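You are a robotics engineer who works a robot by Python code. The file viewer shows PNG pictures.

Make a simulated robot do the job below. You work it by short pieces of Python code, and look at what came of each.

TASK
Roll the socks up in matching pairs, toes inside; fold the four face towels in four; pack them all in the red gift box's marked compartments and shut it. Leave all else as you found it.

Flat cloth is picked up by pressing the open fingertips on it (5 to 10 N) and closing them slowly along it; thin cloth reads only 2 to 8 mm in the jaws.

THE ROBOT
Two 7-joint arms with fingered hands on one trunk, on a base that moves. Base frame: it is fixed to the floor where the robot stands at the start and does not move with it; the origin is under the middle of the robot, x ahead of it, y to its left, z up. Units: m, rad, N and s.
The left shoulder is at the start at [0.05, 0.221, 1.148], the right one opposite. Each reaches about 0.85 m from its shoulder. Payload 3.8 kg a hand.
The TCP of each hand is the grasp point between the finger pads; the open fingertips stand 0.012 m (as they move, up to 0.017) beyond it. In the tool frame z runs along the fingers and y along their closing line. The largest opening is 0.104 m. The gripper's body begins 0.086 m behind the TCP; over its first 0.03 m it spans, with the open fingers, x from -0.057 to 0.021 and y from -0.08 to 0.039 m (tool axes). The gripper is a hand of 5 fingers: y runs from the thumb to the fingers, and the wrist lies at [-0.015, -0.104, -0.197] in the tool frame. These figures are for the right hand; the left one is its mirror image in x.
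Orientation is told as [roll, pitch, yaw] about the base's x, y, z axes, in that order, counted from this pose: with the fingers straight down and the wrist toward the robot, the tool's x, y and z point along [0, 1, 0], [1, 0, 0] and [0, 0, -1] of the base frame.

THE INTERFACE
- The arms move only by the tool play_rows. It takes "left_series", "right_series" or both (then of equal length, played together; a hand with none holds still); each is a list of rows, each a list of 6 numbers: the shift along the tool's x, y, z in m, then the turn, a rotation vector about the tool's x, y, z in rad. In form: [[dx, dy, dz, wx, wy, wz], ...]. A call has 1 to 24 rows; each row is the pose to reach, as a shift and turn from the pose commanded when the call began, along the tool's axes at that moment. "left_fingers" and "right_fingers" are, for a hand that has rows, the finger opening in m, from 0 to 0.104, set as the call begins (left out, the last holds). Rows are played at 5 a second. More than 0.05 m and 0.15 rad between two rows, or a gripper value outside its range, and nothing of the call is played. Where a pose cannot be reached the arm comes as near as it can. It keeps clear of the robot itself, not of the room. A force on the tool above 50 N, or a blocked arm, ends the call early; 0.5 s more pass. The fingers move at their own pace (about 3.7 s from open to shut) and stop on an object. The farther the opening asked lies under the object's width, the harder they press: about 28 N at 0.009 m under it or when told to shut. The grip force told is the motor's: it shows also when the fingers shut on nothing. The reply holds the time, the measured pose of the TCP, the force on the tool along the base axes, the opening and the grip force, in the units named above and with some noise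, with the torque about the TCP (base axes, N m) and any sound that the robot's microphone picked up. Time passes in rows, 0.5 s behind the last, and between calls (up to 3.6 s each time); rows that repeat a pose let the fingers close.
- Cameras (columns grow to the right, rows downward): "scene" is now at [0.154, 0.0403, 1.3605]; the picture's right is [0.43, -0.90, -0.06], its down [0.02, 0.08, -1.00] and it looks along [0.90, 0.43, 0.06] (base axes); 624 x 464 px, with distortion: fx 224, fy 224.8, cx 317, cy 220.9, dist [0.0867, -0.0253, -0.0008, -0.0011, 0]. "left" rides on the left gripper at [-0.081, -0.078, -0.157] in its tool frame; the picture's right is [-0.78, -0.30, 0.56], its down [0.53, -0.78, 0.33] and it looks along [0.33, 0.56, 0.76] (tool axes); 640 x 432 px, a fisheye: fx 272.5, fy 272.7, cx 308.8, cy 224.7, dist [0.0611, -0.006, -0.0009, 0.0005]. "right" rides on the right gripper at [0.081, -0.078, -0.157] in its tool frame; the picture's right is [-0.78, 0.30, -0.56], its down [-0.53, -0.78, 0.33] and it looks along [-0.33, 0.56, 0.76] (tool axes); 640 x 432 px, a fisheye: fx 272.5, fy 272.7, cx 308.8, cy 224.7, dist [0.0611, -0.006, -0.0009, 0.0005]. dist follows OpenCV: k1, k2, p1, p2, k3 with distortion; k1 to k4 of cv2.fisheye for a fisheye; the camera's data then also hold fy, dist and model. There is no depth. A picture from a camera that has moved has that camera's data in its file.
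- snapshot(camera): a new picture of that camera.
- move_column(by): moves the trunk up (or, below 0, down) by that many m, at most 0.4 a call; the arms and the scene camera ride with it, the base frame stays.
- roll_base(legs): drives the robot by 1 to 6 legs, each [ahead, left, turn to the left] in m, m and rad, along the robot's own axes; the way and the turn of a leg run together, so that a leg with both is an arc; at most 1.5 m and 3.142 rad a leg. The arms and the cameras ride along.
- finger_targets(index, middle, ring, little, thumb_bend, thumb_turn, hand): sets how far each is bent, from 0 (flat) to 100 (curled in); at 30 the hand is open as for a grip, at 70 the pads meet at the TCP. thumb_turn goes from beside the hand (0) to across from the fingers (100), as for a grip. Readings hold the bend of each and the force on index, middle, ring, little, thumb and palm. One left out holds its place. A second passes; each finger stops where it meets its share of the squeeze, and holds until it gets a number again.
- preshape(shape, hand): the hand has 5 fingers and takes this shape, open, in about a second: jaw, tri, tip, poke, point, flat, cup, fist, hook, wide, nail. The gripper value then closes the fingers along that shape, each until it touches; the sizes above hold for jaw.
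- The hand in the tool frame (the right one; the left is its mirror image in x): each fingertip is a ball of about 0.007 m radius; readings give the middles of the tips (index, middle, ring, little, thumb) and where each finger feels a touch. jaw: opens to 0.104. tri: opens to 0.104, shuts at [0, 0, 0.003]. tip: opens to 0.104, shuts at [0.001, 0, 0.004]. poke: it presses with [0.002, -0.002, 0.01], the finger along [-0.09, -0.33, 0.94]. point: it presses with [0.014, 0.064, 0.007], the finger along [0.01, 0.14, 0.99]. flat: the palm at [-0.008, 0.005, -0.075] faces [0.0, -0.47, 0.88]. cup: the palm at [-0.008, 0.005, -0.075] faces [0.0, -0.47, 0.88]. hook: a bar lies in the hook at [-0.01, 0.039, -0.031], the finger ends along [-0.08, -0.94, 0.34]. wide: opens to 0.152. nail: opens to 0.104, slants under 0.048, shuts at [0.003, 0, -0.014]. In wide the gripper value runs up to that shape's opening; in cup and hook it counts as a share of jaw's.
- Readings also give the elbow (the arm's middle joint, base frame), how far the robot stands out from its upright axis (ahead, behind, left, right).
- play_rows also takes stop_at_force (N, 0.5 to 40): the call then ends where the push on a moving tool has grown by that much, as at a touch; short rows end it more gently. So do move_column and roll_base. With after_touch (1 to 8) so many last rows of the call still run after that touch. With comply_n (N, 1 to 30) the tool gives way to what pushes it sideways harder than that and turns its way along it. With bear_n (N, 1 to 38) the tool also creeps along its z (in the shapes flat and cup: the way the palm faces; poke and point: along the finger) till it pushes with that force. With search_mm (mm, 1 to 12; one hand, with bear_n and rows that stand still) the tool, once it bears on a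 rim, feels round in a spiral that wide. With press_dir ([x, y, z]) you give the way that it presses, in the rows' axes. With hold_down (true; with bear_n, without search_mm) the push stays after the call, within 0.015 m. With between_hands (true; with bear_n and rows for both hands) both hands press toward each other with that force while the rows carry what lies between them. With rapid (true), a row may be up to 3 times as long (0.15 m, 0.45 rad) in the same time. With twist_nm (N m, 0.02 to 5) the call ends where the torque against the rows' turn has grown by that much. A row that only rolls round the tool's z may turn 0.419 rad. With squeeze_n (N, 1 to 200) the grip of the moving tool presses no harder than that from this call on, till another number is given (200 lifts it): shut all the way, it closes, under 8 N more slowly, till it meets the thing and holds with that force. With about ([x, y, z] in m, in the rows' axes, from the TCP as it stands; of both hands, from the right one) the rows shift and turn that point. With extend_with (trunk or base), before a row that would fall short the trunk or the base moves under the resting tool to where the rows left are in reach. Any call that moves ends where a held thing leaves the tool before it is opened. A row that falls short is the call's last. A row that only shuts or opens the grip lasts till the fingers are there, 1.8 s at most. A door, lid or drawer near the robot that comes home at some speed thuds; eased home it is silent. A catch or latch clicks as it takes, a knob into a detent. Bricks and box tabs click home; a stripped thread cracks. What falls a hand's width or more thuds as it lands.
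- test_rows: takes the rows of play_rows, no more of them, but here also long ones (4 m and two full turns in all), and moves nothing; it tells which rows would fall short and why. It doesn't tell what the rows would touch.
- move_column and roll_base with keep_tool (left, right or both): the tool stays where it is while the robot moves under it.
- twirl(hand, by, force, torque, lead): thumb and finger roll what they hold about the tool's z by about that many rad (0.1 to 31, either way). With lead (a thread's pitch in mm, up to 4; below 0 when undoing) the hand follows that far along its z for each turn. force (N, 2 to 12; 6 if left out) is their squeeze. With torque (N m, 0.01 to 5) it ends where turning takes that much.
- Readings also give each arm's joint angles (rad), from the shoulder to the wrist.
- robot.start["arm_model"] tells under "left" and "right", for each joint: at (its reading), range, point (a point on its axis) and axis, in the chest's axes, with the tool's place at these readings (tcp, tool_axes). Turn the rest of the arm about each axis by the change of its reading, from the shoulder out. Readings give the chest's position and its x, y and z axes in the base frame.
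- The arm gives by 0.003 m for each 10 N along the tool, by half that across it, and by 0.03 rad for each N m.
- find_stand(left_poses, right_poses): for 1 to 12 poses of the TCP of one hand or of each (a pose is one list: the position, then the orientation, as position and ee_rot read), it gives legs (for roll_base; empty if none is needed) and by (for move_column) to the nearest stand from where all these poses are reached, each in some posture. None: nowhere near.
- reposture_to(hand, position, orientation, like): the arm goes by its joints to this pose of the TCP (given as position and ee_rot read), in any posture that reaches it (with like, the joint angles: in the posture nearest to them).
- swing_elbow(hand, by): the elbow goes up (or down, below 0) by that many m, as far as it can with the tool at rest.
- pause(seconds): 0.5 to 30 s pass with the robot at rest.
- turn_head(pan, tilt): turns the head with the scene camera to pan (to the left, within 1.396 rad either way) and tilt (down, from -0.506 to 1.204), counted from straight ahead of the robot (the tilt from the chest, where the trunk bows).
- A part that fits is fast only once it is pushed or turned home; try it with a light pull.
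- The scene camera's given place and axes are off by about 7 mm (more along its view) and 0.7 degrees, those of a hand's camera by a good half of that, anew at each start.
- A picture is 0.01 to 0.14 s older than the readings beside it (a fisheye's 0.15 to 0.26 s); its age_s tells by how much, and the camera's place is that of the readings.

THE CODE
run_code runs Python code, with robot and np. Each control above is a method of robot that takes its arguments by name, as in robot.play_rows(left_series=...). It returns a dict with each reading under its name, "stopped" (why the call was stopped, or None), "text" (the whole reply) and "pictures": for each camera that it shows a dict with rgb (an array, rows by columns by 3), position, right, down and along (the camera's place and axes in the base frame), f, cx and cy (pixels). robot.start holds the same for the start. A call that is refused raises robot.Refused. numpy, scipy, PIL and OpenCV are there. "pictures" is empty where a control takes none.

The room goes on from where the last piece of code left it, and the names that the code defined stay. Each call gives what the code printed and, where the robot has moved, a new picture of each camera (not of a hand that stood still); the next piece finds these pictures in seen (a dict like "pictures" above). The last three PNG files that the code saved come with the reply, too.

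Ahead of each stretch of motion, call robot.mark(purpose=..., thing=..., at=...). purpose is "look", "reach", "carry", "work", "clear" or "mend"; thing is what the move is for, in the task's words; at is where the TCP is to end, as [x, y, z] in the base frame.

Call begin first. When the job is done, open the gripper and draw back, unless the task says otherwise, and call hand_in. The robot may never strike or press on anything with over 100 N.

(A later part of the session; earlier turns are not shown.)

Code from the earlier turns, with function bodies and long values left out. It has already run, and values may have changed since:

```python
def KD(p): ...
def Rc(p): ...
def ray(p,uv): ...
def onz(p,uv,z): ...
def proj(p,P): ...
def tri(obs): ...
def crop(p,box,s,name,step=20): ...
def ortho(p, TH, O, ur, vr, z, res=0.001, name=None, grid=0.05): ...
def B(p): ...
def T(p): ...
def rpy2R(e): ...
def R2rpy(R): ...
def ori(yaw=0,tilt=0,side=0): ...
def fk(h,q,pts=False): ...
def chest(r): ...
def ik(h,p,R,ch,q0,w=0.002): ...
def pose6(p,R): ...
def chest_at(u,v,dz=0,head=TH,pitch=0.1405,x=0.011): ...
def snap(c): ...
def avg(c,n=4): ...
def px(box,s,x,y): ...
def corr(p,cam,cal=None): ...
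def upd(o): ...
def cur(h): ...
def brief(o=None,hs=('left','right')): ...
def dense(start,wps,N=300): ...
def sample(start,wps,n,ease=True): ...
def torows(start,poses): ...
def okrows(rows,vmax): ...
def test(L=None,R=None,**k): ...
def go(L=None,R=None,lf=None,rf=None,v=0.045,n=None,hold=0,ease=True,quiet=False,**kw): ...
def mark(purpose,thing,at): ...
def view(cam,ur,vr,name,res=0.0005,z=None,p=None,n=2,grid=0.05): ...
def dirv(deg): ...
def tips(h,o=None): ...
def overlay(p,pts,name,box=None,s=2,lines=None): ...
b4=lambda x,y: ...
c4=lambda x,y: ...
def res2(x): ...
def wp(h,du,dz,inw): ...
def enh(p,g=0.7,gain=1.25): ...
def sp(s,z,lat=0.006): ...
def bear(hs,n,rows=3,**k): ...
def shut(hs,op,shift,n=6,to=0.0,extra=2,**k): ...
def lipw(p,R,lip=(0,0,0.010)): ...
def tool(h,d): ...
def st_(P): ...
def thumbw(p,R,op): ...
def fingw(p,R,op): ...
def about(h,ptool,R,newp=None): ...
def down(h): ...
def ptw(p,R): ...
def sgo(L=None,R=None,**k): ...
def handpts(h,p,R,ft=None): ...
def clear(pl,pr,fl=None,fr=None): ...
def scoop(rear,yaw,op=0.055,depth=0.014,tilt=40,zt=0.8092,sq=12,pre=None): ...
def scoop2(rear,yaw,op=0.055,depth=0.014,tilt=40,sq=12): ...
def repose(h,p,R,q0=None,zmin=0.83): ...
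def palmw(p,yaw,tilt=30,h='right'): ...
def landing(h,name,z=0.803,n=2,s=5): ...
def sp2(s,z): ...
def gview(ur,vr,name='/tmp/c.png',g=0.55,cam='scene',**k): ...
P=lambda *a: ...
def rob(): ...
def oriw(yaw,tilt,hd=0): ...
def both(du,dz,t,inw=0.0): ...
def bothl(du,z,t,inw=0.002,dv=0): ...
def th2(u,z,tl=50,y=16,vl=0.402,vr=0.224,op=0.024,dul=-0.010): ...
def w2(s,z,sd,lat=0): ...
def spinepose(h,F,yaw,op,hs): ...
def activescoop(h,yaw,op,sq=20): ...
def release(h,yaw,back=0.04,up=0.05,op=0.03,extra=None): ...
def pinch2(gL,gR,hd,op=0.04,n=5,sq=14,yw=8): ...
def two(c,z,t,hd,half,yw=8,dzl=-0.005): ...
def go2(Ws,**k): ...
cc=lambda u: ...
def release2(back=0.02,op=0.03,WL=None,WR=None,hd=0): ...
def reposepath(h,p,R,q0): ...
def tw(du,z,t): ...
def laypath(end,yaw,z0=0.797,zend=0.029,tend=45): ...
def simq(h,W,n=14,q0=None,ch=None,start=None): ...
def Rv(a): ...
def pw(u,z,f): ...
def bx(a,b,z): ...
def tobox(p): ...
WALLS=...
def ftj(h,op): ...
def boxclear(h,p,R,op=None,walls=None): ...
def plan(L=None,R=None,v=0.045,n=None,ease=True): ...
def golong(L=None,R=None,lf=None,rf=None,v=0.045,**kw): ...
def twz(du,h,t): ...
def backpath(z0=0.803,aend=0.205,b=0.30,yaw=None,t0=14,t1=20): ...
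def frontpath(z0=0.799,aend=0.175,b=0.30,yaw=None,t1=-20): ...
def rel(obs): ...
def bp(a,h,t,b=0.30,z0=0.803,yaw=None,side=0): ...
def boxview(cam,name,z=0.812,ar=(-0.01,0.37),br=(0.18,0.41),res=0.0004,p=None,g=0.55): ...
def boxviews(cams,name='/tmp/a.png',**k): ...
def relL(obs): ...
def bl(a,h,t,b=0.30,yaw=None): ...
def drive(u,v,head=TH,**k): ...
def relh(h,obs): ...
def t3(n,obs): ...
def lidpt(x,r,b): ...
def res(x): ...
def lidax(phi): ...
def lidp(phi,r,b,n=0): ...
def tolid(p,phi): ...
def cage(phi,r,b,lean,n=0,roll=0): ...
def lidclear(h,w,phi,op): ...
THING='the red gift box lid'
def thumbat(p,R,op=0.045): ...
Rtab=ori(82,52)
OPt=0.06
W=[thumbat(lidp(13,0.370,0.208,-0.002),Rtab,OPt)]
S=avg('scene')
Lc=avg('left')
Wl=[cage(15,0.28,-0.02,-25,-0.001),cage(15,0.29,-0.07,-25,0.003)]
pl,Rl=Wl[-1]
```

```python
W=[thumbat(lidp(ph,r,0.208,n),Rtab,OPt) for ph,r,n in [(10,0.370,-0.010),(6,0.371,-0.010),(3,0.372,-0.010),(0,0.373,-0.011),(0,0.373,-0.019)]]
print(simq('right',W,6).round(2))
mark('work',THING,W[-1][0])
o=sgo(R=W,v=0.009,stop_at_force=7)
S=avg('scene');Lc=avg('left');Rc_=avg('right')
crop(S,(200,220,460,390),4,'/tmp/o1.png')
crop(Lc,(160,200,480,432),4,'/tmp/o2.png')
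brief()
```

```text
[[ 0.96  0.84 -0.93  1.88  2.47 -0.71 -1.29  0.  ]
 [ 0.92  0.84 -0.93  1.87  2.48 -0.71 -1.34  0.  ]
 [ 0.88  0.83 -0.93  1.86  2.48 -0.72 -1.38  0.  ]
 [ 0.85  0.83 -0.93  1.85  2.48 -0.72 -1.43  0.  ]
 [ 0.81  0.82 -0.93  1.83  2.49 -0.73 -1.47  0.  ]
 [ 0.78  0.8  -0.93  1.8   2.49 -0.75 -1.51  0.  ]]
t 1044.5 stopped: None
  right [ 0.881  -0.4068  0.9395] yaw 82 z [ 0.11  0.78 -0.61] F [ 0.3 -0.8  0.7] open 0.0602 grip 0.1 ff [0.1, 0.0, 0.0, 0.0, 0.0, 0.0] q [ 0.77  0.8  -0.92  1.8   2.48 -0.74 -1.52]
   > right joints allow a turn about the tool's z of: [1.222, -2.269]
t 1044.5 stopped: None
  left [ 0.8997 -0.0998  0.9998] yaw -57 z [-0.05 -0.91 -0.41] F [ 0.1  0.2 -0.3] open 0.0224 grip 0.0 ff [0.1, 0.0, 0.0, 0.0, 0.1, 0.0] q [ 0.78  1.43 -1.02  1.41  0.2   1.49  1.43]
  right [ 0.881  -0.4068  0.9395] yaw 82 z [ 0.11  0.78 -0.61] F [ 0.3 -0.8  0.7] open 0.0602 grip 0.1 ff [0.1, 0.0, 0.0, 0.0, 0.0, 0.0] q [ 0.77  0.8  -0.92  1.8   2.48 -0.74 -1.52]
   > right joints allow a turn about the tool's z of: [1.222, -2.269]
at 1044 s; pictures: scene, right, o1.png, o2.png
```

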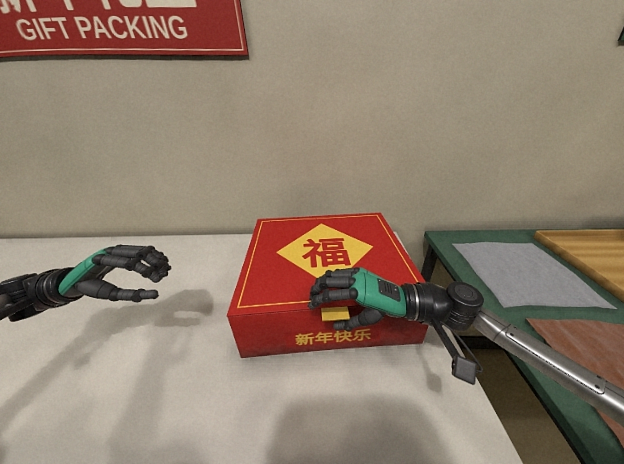

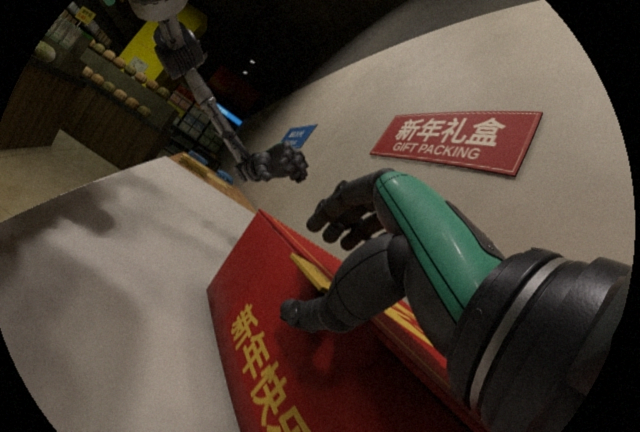

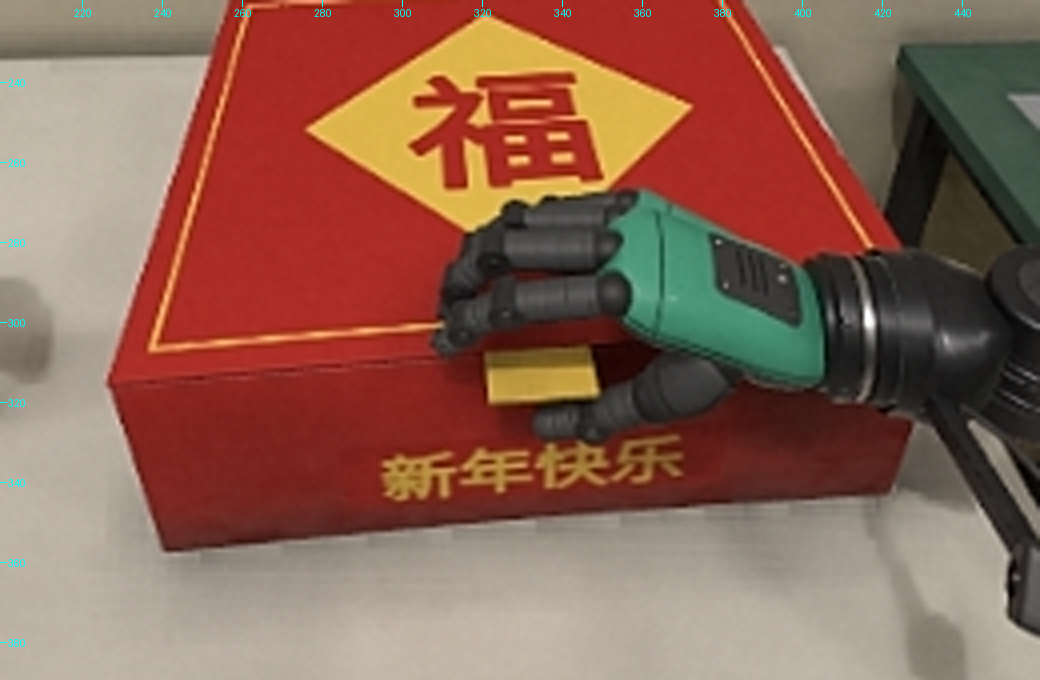

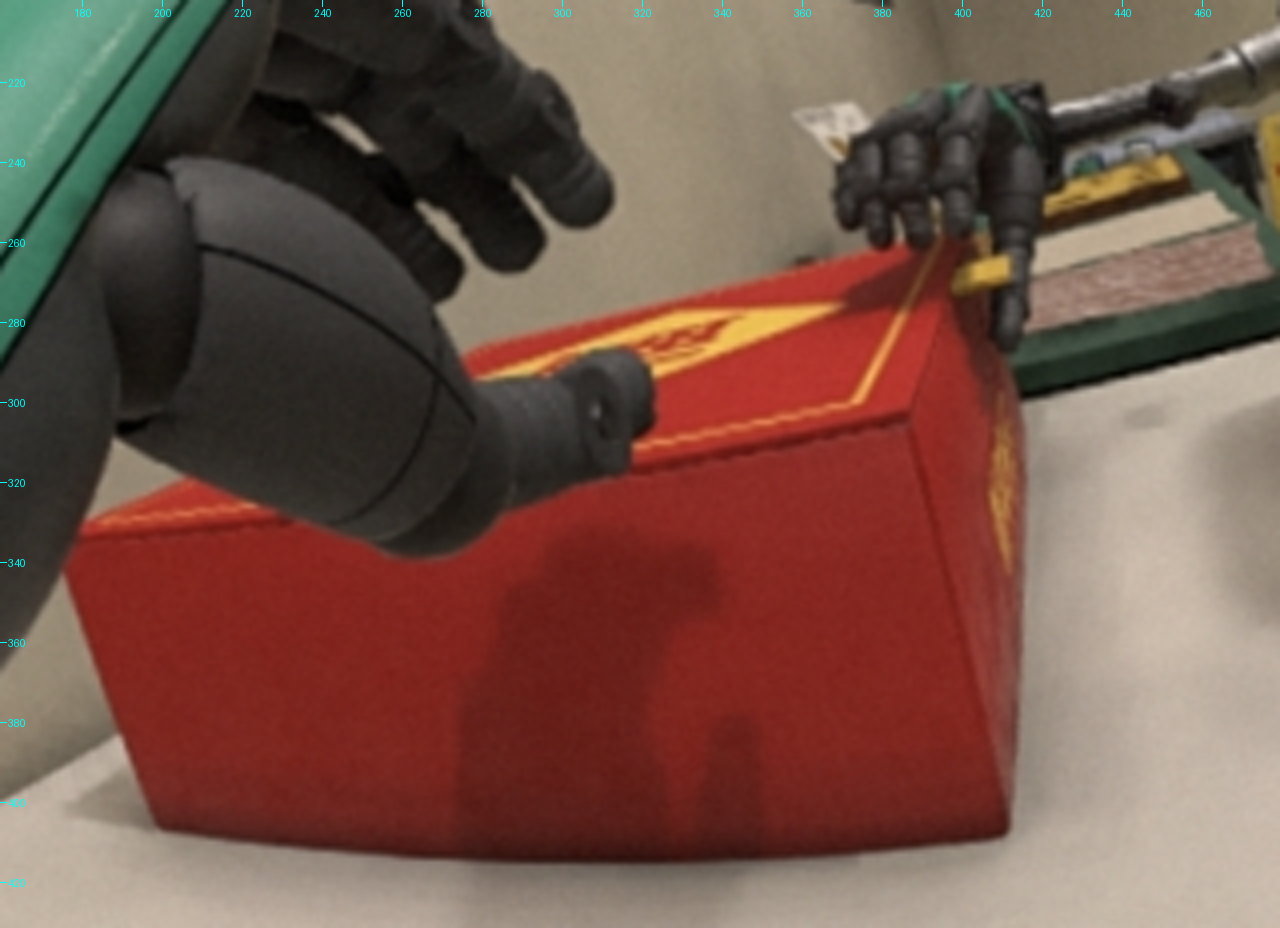

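```python
print(o['text'])
S=avg('scene',8);Lc=avg('left',8);Rc_=avg('right',8)
crop(S,(215,285,335,365),9,'/tmp/o1.png',step=10)
crop(Lc,(300,250,430,350),8,'/tmp/o2.png',step=10)
crop(Rc_,(220,190,490,432),4,'/tmp/o3.png')
```

```text
clock: 1044.5
left_position: [0.8052, 0.4136, 0.9998]
left_ee_rot: [-0.562, -1.068, -0.417]
left_contact_force: [0.0, 0.2, -0.3]
left_moment: [-0.02, -0.01, -0.03]
left_opening: 0.0224
left_grasp_force: 0.0
left_shape: jaw
left_bend: [61.0, 62.0, 62.0, 62.0, 61.0, 100.0]
left_finger forces: [0.1, 0.0, 0.0, 0.0, 0.1, 0.0]
left_fingertips: [[-0.0068, 0.0173, 0.0043], [0.0106, 0.0182, 0.004], [0.0272, 0.0192, -0.0002], [0.0422, 0.0202, -0.0132], [0.0006, -0.0189, 0.0035]]
left_joint angles: [0.785, 1.433, -1.023, 1.407, 0.197, 1.494, 1.429]
left_elbow: [0.4331, 0.4171, 1.1079]
right_position: [0.9591, 0.1473, 0.9395]
right_ee_rot: [-0.003, -0.914, 2.016]
right_contact_force: [0.7, -0.5, 0.7]
right_moment: [-0.07, -0.03, 0.07]
right_opening: 0.0602
right_grasp_force: 0.1
right_shape: jaw
right_bend: [47.0, 47.0, 47.0, 47.0, 46.0, 99.0]
right_finger forces: [0.1, 0.0, 0.0, 0.0, 0.0, 0.0]
right_fingertips: [[0.0064, 0.037, 0.0029], [-0.0113, 0.0372, 0.0039], [-0.0282, 0.0376, -0.0002], [-0.0426, 0.0401, -0.0111], [0.0018, -0.037, 0.0025]]
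right_joint angles: [0.771, 0.798, -0.923, 1.805, 2.484, -0.74, -1.515]
right_elbow: [0.9469, -0.352, 0.984]
right joints allow a turn about the tool's z of: [1.222, -2.269]
trunk travel left (down, up): [-0.229, 0.227]
robot x, y, heading: [0.5825, -0.0746, 0.484]
stands out: [0.5, 0.37, 0.6, 0.5]
chest position: [0.5903, -0.0734, 1.1561]
chest axes: [[0.8753, 0.4638, -0.1369], [-0.4682, 0.8836, -0.0001], [0.1209, 0.0641, 0.9906]]
head pan, tilt: [0.101, 0.401]
at 1044 s; pictures: o1.png, o2.png, o3.png
```

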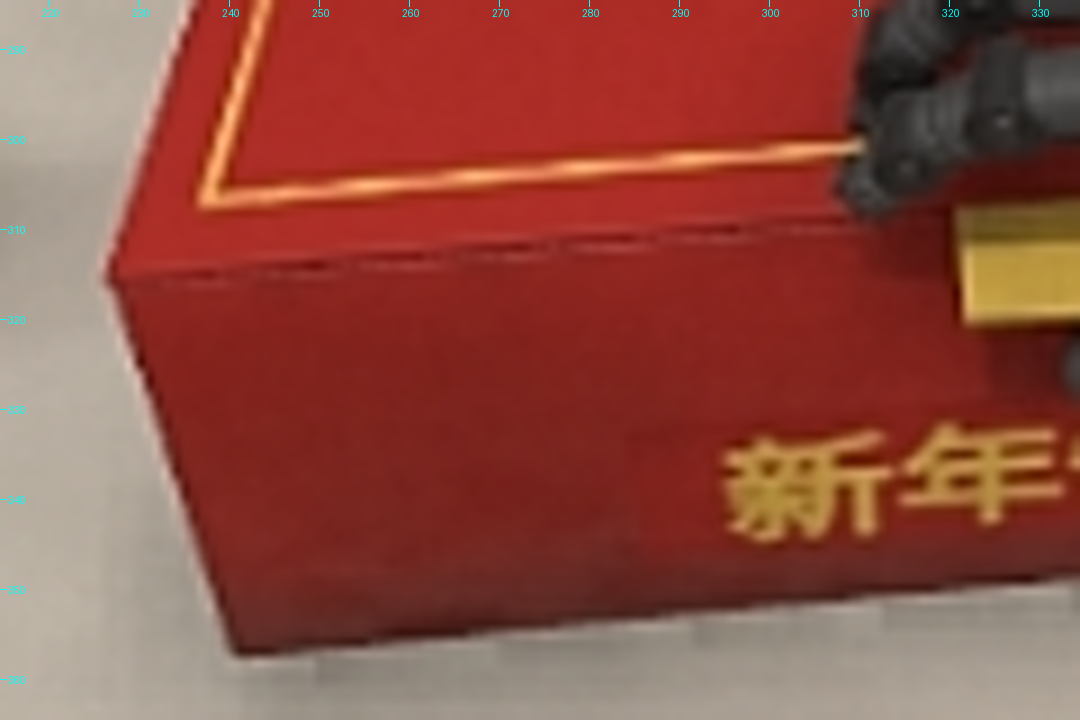

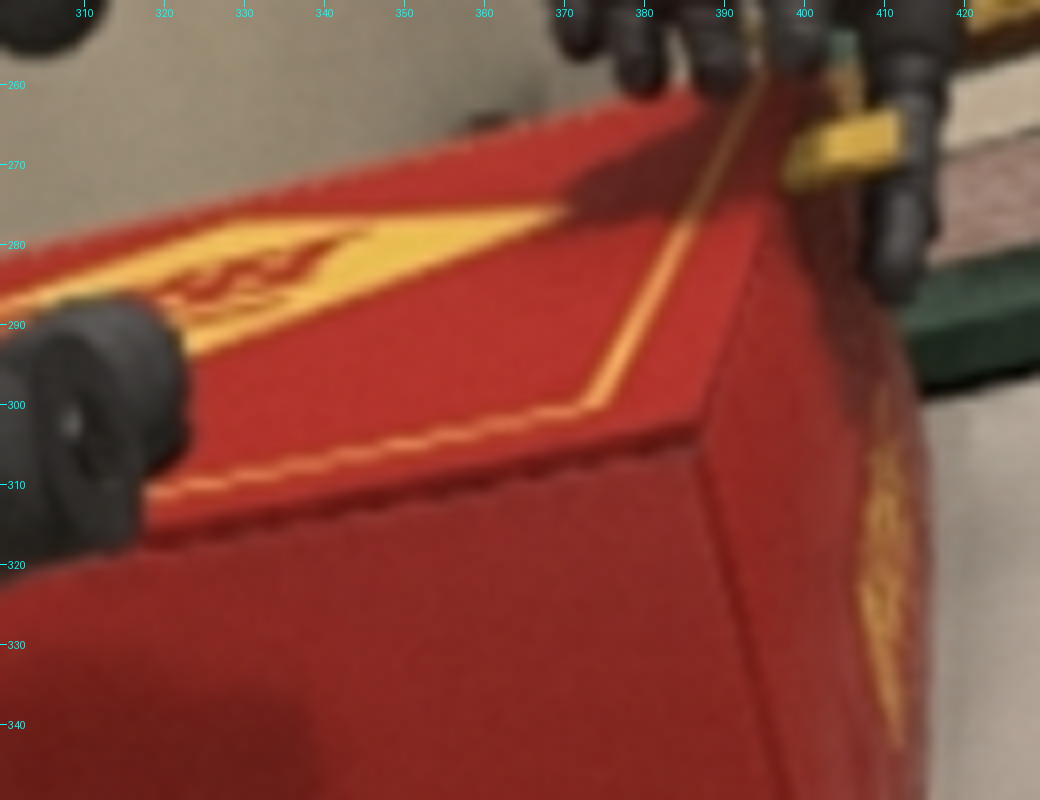

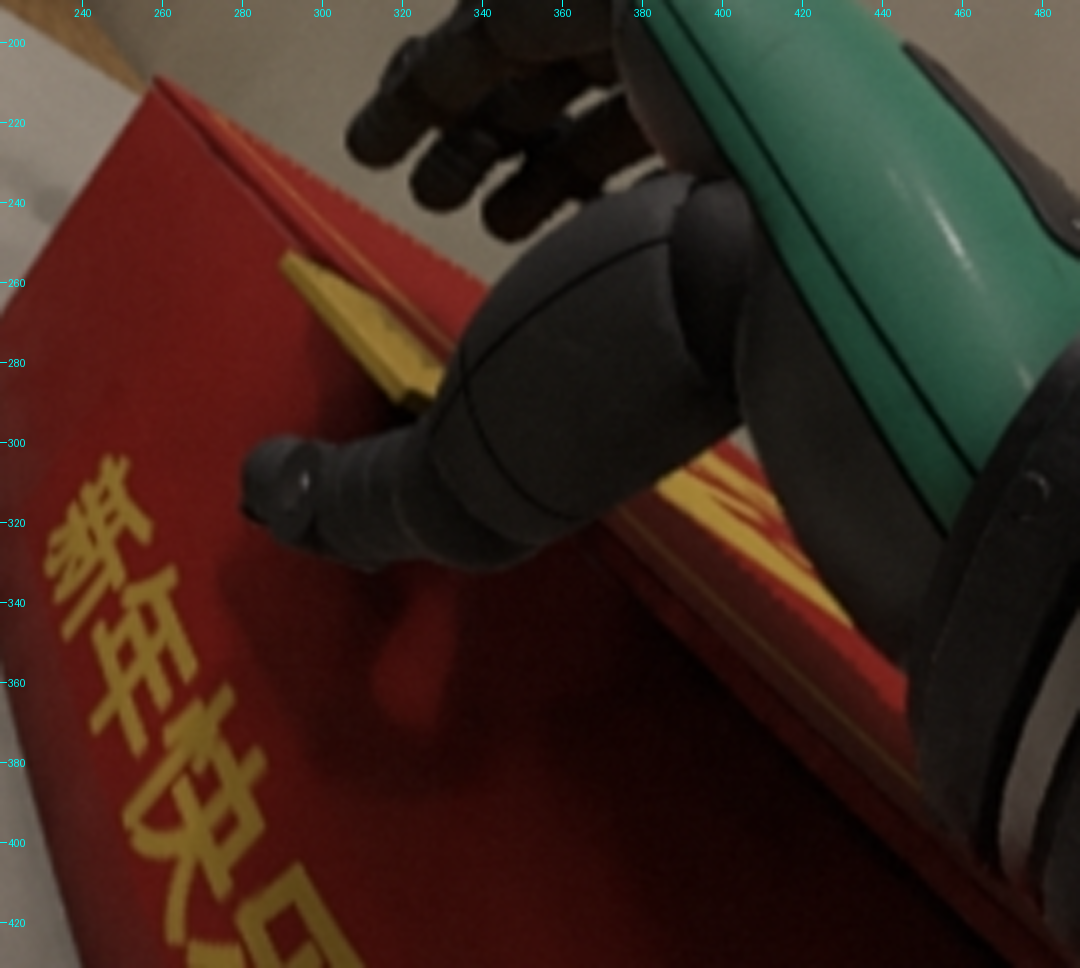

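```python
pr,Rr_=cur('right')
Wr=[(pr+np.array([-0.04,-0.015,0.0]),Rtab),(np.array([0.77,-0.49,1.0]),ori(60,45))]
pl,Rl=cur('left')
Wl=[(pl+np.array([-0.02,0.005,0.005]),Rl),(np.array([0.83,-0.08,1.02]),ori(-45,55))]
for w in sample(cur('right'),Wr,8,False):
    A,r_=handpts('right',*w,ftj('right',0.085));Q=tolid(A,0)
    d=np.linalg.norm(np.maximum(0,np.maximum(np.array([0.35,0.175,-0.001])-Q,Q-np.array([0.384,0.225,0.004]))),axis=1)-r_
    print(lidclear('right',w,0,0.085),'tab',d.min().round(3),boxclear('right',*w,0.085,WALLS[:5]),(A[:,2]-r_).min().round(3))
print(simq('right',Wr,6).round(2));print(simq('left',Wl,6).round(2))
test(L=Wl,R=Wr)
```

```text
(0.035, 0, 'wall', 0.914) tab 0.017 (0.032, 0, 14) 0.888
(0.043, 9, 'wall', 0.895) tab 0.032 (0.045, 0, 9) 0.888
(0.051, 9, 'wall', 0.881) tab 0.04 (0.053, 0, 9) 0.891
(0.064, 12, 'wall', 0.868) tab 0.048 (0.065, 0, 12) 0.897
(0.078, 12, 'wall', 0.856) tab 0.061 (0.08, 0, 12) 0.907
(0.094, 9, 'wall', 0.845) tab 0.076 (0.096, 0, 12) 0.919
(0.11, 9, 'wall', 0.836) tab 0.093 (0.112, 0, 9) 0.935
(0.126, 9, 'wall', 0.83) tab 0.111 (0.128, 0, 9) 0.952
[[ 0.7   0.89 -0.9   1.92  2.5  -0.71 -1.53  0.  ]
 [ 0.63  0.99 -0.87  2.04  2.53 -0.63 -1.54  0.  ]
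 [ 0.54  1.13 -0.82  2.19  2.56 -0.5  -1.55  0.  ]
 [ 0.44  1.27 -0.73  2.33  2.64 -0.38 -1.59  0.  ]
 [ 0.17  1.43 -0.46  2.46  2.81 -0.28 -1.69  0.  ]
 [-0.31  1.38  0.11  2.46  2.63 -0.36 -1.45  0.02]]
[[ 0.74  1.62 -1.08  1.58  0.31  1.44  1.3   0.  ]
 [ 0.74  1.78 -1.16  1.74  0.42  1.34  1.15  0.  ]
 [ 0.76  1.92 -1.25  1.88  0.52  1.25  1.    0.  ]
 [ 0.8   2.04 -1.32  2.01  0.6   1.16  0.87  0.  ]
 [ 0.84  2.14 -1.39  2.12  0.69  1.07  0.74  0.  ]
 [ 0.89  2.21 -1.46  2.23  0.78  0.97  0.59  0.  ]]
8 rows: right hand would fall short: row 7, 8 (row 7: joint 4 at its end (1 is at the shoulder); short by 0.006 m and 0.017 rad; the last pose is in reach with the trunk moved by 0.05 m; with extend_with the robot looks for a place from which the rows are in reach)
left fingertips at the last pose, as now bent (base frame): [[0.749, 0.383, 1.032], [0.752, 0.4, 1.032], [0.752, 0.416, 1.035], [0.746, 0.434, 1.043], [0.728, 0.393, 1.002]]
right fingertips at the last pose, as now bent (base frame): [[0.905, 0.045, 1.024], [0.922, 0.046, 1.024], [0.939, 0.045, 1.027], [0.955, 0.039, 1.037], [0.914, -0.007, 0.972]]
at 1044 s; pictures: scene
```

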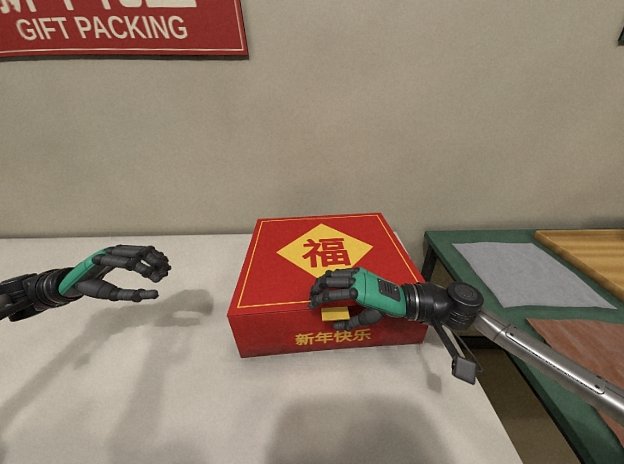

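```python
Wl=[(np.array([0.86,-0.085,1.015]),ori(-55,60))]
print(simq('left',Wl,4).round(2))
for e,R_ in [((0.76,-0.40,0.98),ori(82,45)),((0.76,-0.42,0.96),ori(80,40)),((0.77,-0.44,0.98),ori(80,40)),((0.74,-0.38,0.97),ori(90,45))]:
    Wr=[(pr+np.array([-0.04,-0.01,0.0]),Rtab),(np.array(e),R_)]
    print(e);print(simq('right',Wr,4).round(2));w=Wr[-1];print(lidclear('right',w,0,0.104),boxclear('right',*w,0.104,WALLS[:5]))
    test(L=Wl,R=Wr)
```

```text
[[ 0.75  1.6  -1.07  1.57  0.32  1.37  1.25  0.  ]
 [ 0.74  1.75 -1.15  1.73  0.45  1.27  1.06  0.  ]
 [ 0.77  1.88 -1.24  1.87  0.58  1.18  0.88  0.  ]
 [ 0.81  1.99 -1.33  2.01  0.69  1.11  0.69  0.  ]]
(0.76, -0.4, 0.98)
[[ 0.7   0.89 -0.9   1.93  2.5  -0.71 -1.53  0.  ]
 [ 0.67  0.98 -0.91  2.06  2.48 -0.64 -1.5   0.  ]
 [ 0.7   1.08 -0.94  2.21  2.43 -0.55 -1.4   0.  ]
 [ 0.81  1.14 -1.01  2.35  2.32 -0.46 -1.21  0.  ]]
(0.121, 12, 'wall', 0.817) (0.123, 0, 12)
6 rows: every row is in reach
left fingertips at the last pose, as now bent (base frame): [[0.774, 0.394, 1.028], [0.78, 0.41, 1.028], [0.783, 0.426, 1.031], [0.779, 0.445, 1.038], [0.758, 0.407, 0.996]]
right fingertips at the last pose, as now bent (base frame): [[0.837, 0.11, 1.003], [0.852, 0.117, 1.003], [0.869, 0.122, 1.007], [0.885, 0.123, 1.017], [0.864, 0.064, 0.952]]
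(0.76, -0.42, 0.96)
[[ 0.7   0.89 -0.9   1.92  2.5  -0.71 -1.53  0.  ]
 [ 0.69  0.99 -0.92  2.06  2.47 -0.63 -1.47  0.  ]
 [ 0.74  1.11 -0.98  2.22  2.38 -0.54 -1.34  0.  ]
 [ 0.82  1.21 -1.04  2.37  2.24 -0.46 -1.14  0.  ]]
(0.104, 12, 'wall', 0.819) (0.106, 0, 12)
6 rows: every row is in reach
left fingertips at the last pose, as now bent (base frame): [[0.774, 0.394, 1.028], [0.78, 0.41, 1.028], [0.783, 0.426, 1.031], [0.779, 0.445, 1.038], [0.758, 0.407, 0.996]]
right fingertips at the last pose, as now bent (base frame): [[0.848, 0.095, 0.981], [0.864, 0.102, 0.981], [0.88, 0.107, 0.984], [0.896, 0.108, 0.995], [0.876, 0.045, 0.934]]
(0.77, -0.44, 0.98)
[[ 0.7   0.89 -0.9   1.92  2.5  -0.71 -1.53  0.  ]
 [ 0.69  1.   -0.91  2.06  2.48 -0.64 -1.48  0.  ]
 [ 0.74  1.13 -0.94  2.21  2.42 -0.57 -1.35  0.  ]
 [ 0.81  1.26 -0.95  2.35  2.34 -0.53 -1.17  0.  ]]
(0.113, 12, 'wall', 0.829) (0.115, 0, 12)
6 rows: every row is in reach
left fingertips at the last pose, as now bent (base frame): [[0.774, 0.394, 1.028], [0.78, 0.41, 1.028], [0.783, 0.426, 1.031], [0.779, 0.445, 1.038], [0.758, 0.407, 0.996]]
right fingertips at the last pose, as now bent (base frame): [[0.867, 0.084, 1.001], [0.883, 0.091, 1.001], [0.899, 0.096, 1.004], [0.916, 0.097, 1.015], [0.895, 0.033, 0.954]]
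(0.74, -0.38, 0.97)
[[ 0.69  0.91 -0.9   1.95  2.51 -0.7  -1.53  0.  ]
 [ 0.68  0.98 -0.92  2.06  2.48 -0.68 -1.49  0.  ]
 [ 0.72  1.04 -0.96  2.19  2.42 -0.64 -1.4   0.  ]
 [ 0.82  1.04 -1.05  2.3   2.29 -0.58 -1.23  0.  ]]
(0.129, 12, 'wall', 0.802) (0.132, 0, 12)
6 rows: every row is in reach
left fingertips at the last pose, as now bent (base frame): [[0.774, 0.394, 1.028], [0.78, 0.41, 1.028], [0.783, 0.426, 1.031], [0.779, 0.445, 1.038], [0.758, 0.407, 0.996]]
right fingertips at the last pose, as now bent (base frame): [[0.806, 0.112, 0.993], [0.82, 0.122, 0.993], [0.836, 0.129, 0.997], [0.852, 0.132, 1.007], [0.84, 0.071, 0.942]]
at 1044 s; pictures: scene
```

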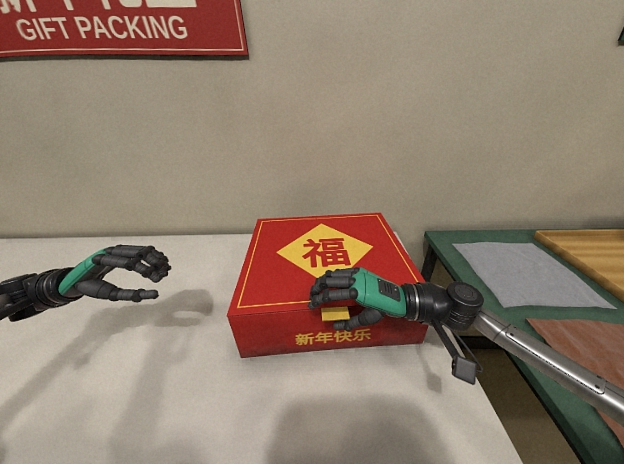

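```python
Wr=[(pr+np.array([-0.04,-0.01,0.0]),Rtab),(np.array((0.76,-0.40,0.98)),ori(82,45))]
mark('clear',THING,Wr[-1][0])
o=sgo(L=Wl,R=Wr,lf=0.104,rf=0.104,v=0.018)
print(o['text'])
S=avg('scene',6);crop(S,(0,150,624,464),2,'/tmp/o1.png',step=40)
```

```text
t 1047.0 stopped: None
  left [ 0.8601 -0.0848  1.0146] yaw -55 z [ 0.5  -0.71 -0.5 ] F [-0.2  0.1 -0.3] open 0.0988 grip 0.1 ff [0.0, 0.0, 0.0, 0.0, 0.0, 0.0] q [ 0.78  2.   -1.32  2.01  0.7   1.11  0.68]
  right [ 0.7606 -0.4009  0.9796] yaw 82 z [ 0.1   0.7  -0.71] F [ 0.5 -0.8  0.5] open 0.103 grip 0.1 ff [0.0, 0.0, 0.0, 0.0, 0.0, 0.0] q [ 0.8   1.14 -1.    2.35  2.32 -0.47 -1.21]
   > left joints allow a turn about the tool's z of: [3.84, -1.396]
   > right joints allow a turn about the tool's z of: [0.349, -3.142]
clock: 1047.0
left_position: [0.7639, 0.4043, 1.0146]
left_ee_rot: [-0.003, -1.044, -0.37]
left_contact_force: [-0.2, 0.0, -0.3]
left_moment: [0.0, -0.02, -0.01]
left_opening: 0.0988
left_grasp_force: 0.1
left_shape: jaw
left_bend: [30.0, 30.0, 30.0, 33.0, 34.0, 97.0]
left_finger forces: [0.0, 0.0, 0.0, 0.0, 0.0, 0.0]
left_fingertips: [[-0.0059, 0.0588, 0.0031], [0.0102, 0.059, 0.0036], [0.0267, 0.0602, -0.0003], [0.042, 0.0541, -0.0166], [-0.0002, -0.0602, 0.0013]]
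left_joint angles: [0.785, 1.995, -1.318, 2.011, 0.7, 1.112, 0.684]
left_elbow: [0.346, 0.3621, 1.2319]
right_position: [0.8555, 0.0858, 0.9796]
right_ee_rot: [0.0, -0.786, 2.016]
right_contact_force: [0.9, -0.4, 0.5]
right_moment: [-0.04, 0.01, 0.08]
right_opening: 0.103
right_grasp_force: 0.1
right_shape: jaw
right_bend: [31.0, 30.0, 30.0, 30.0, 30.0, 97.0]
right_finger forces: [0.0, 0.0, 0.0, 0.0, 0.0, 0.0]
right_fingertips: [[0.0063, 0.0568, 0.0025], [-0.0109, 0.0587, 0.0034], [-0.0276, 0.059, -0.0002], [-0.043, 0.057, -0.0191], [-0.0005, -0.0599, 0.0011]]
right_joint angles: [0.796, 1.141, -1.004, 2.346, 2.316, -0.469, -1.211]
right_elbow: [0.9368, -0.4291, 1.0481]
left joints allow a turn about the tool's z of: [3.84, -1.396]
right joints allow a turn about the tool's z of: [0.349, -3.142]
trunk travel left (down, up): [-0.229, 0.227]
robot x, y, heading: [0.5825, -0.0746, 0.484]
stands out: [0.44, 0.37, 0.58, 0.55]
chest position: [0.5898, -0.0734, 1.1573]
chest axes: [[0.8755, 0.4638, -0.1355], [-0.4681, 0.8837, 0.0], [0.1198, 0.0635, 0.9908]]
head pan, tilt: [0.101, 0.401]
at 1047 s; pictures: scene, right, left, o1.png
```

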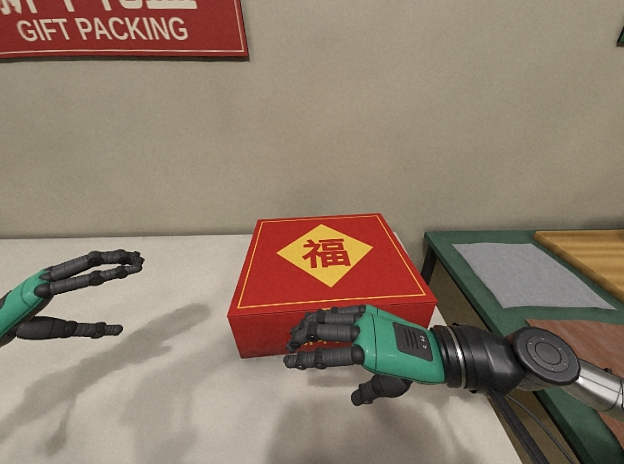

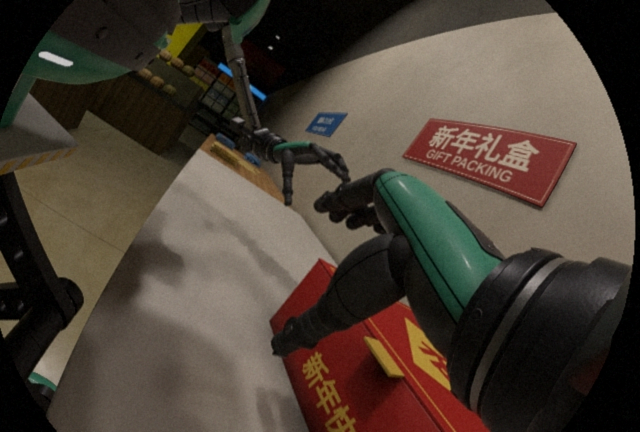

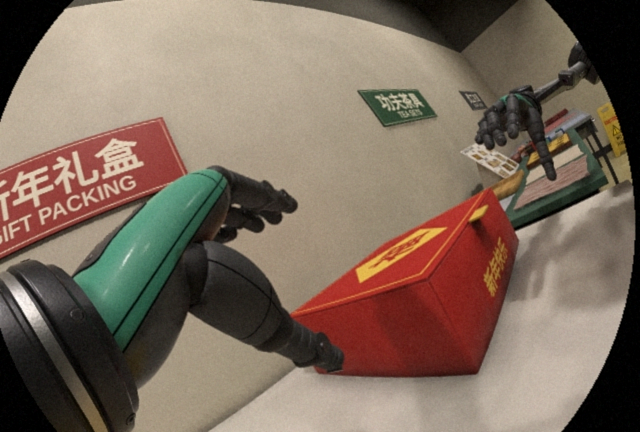

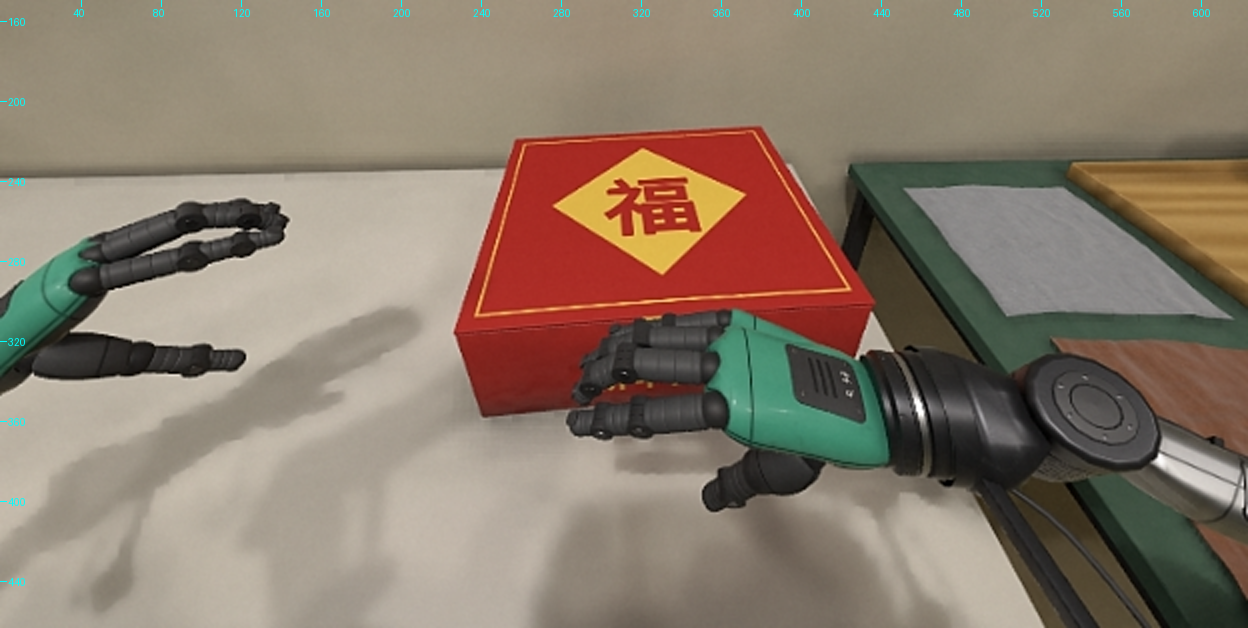

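Request:
hand_in()

```text
Handed in.
```

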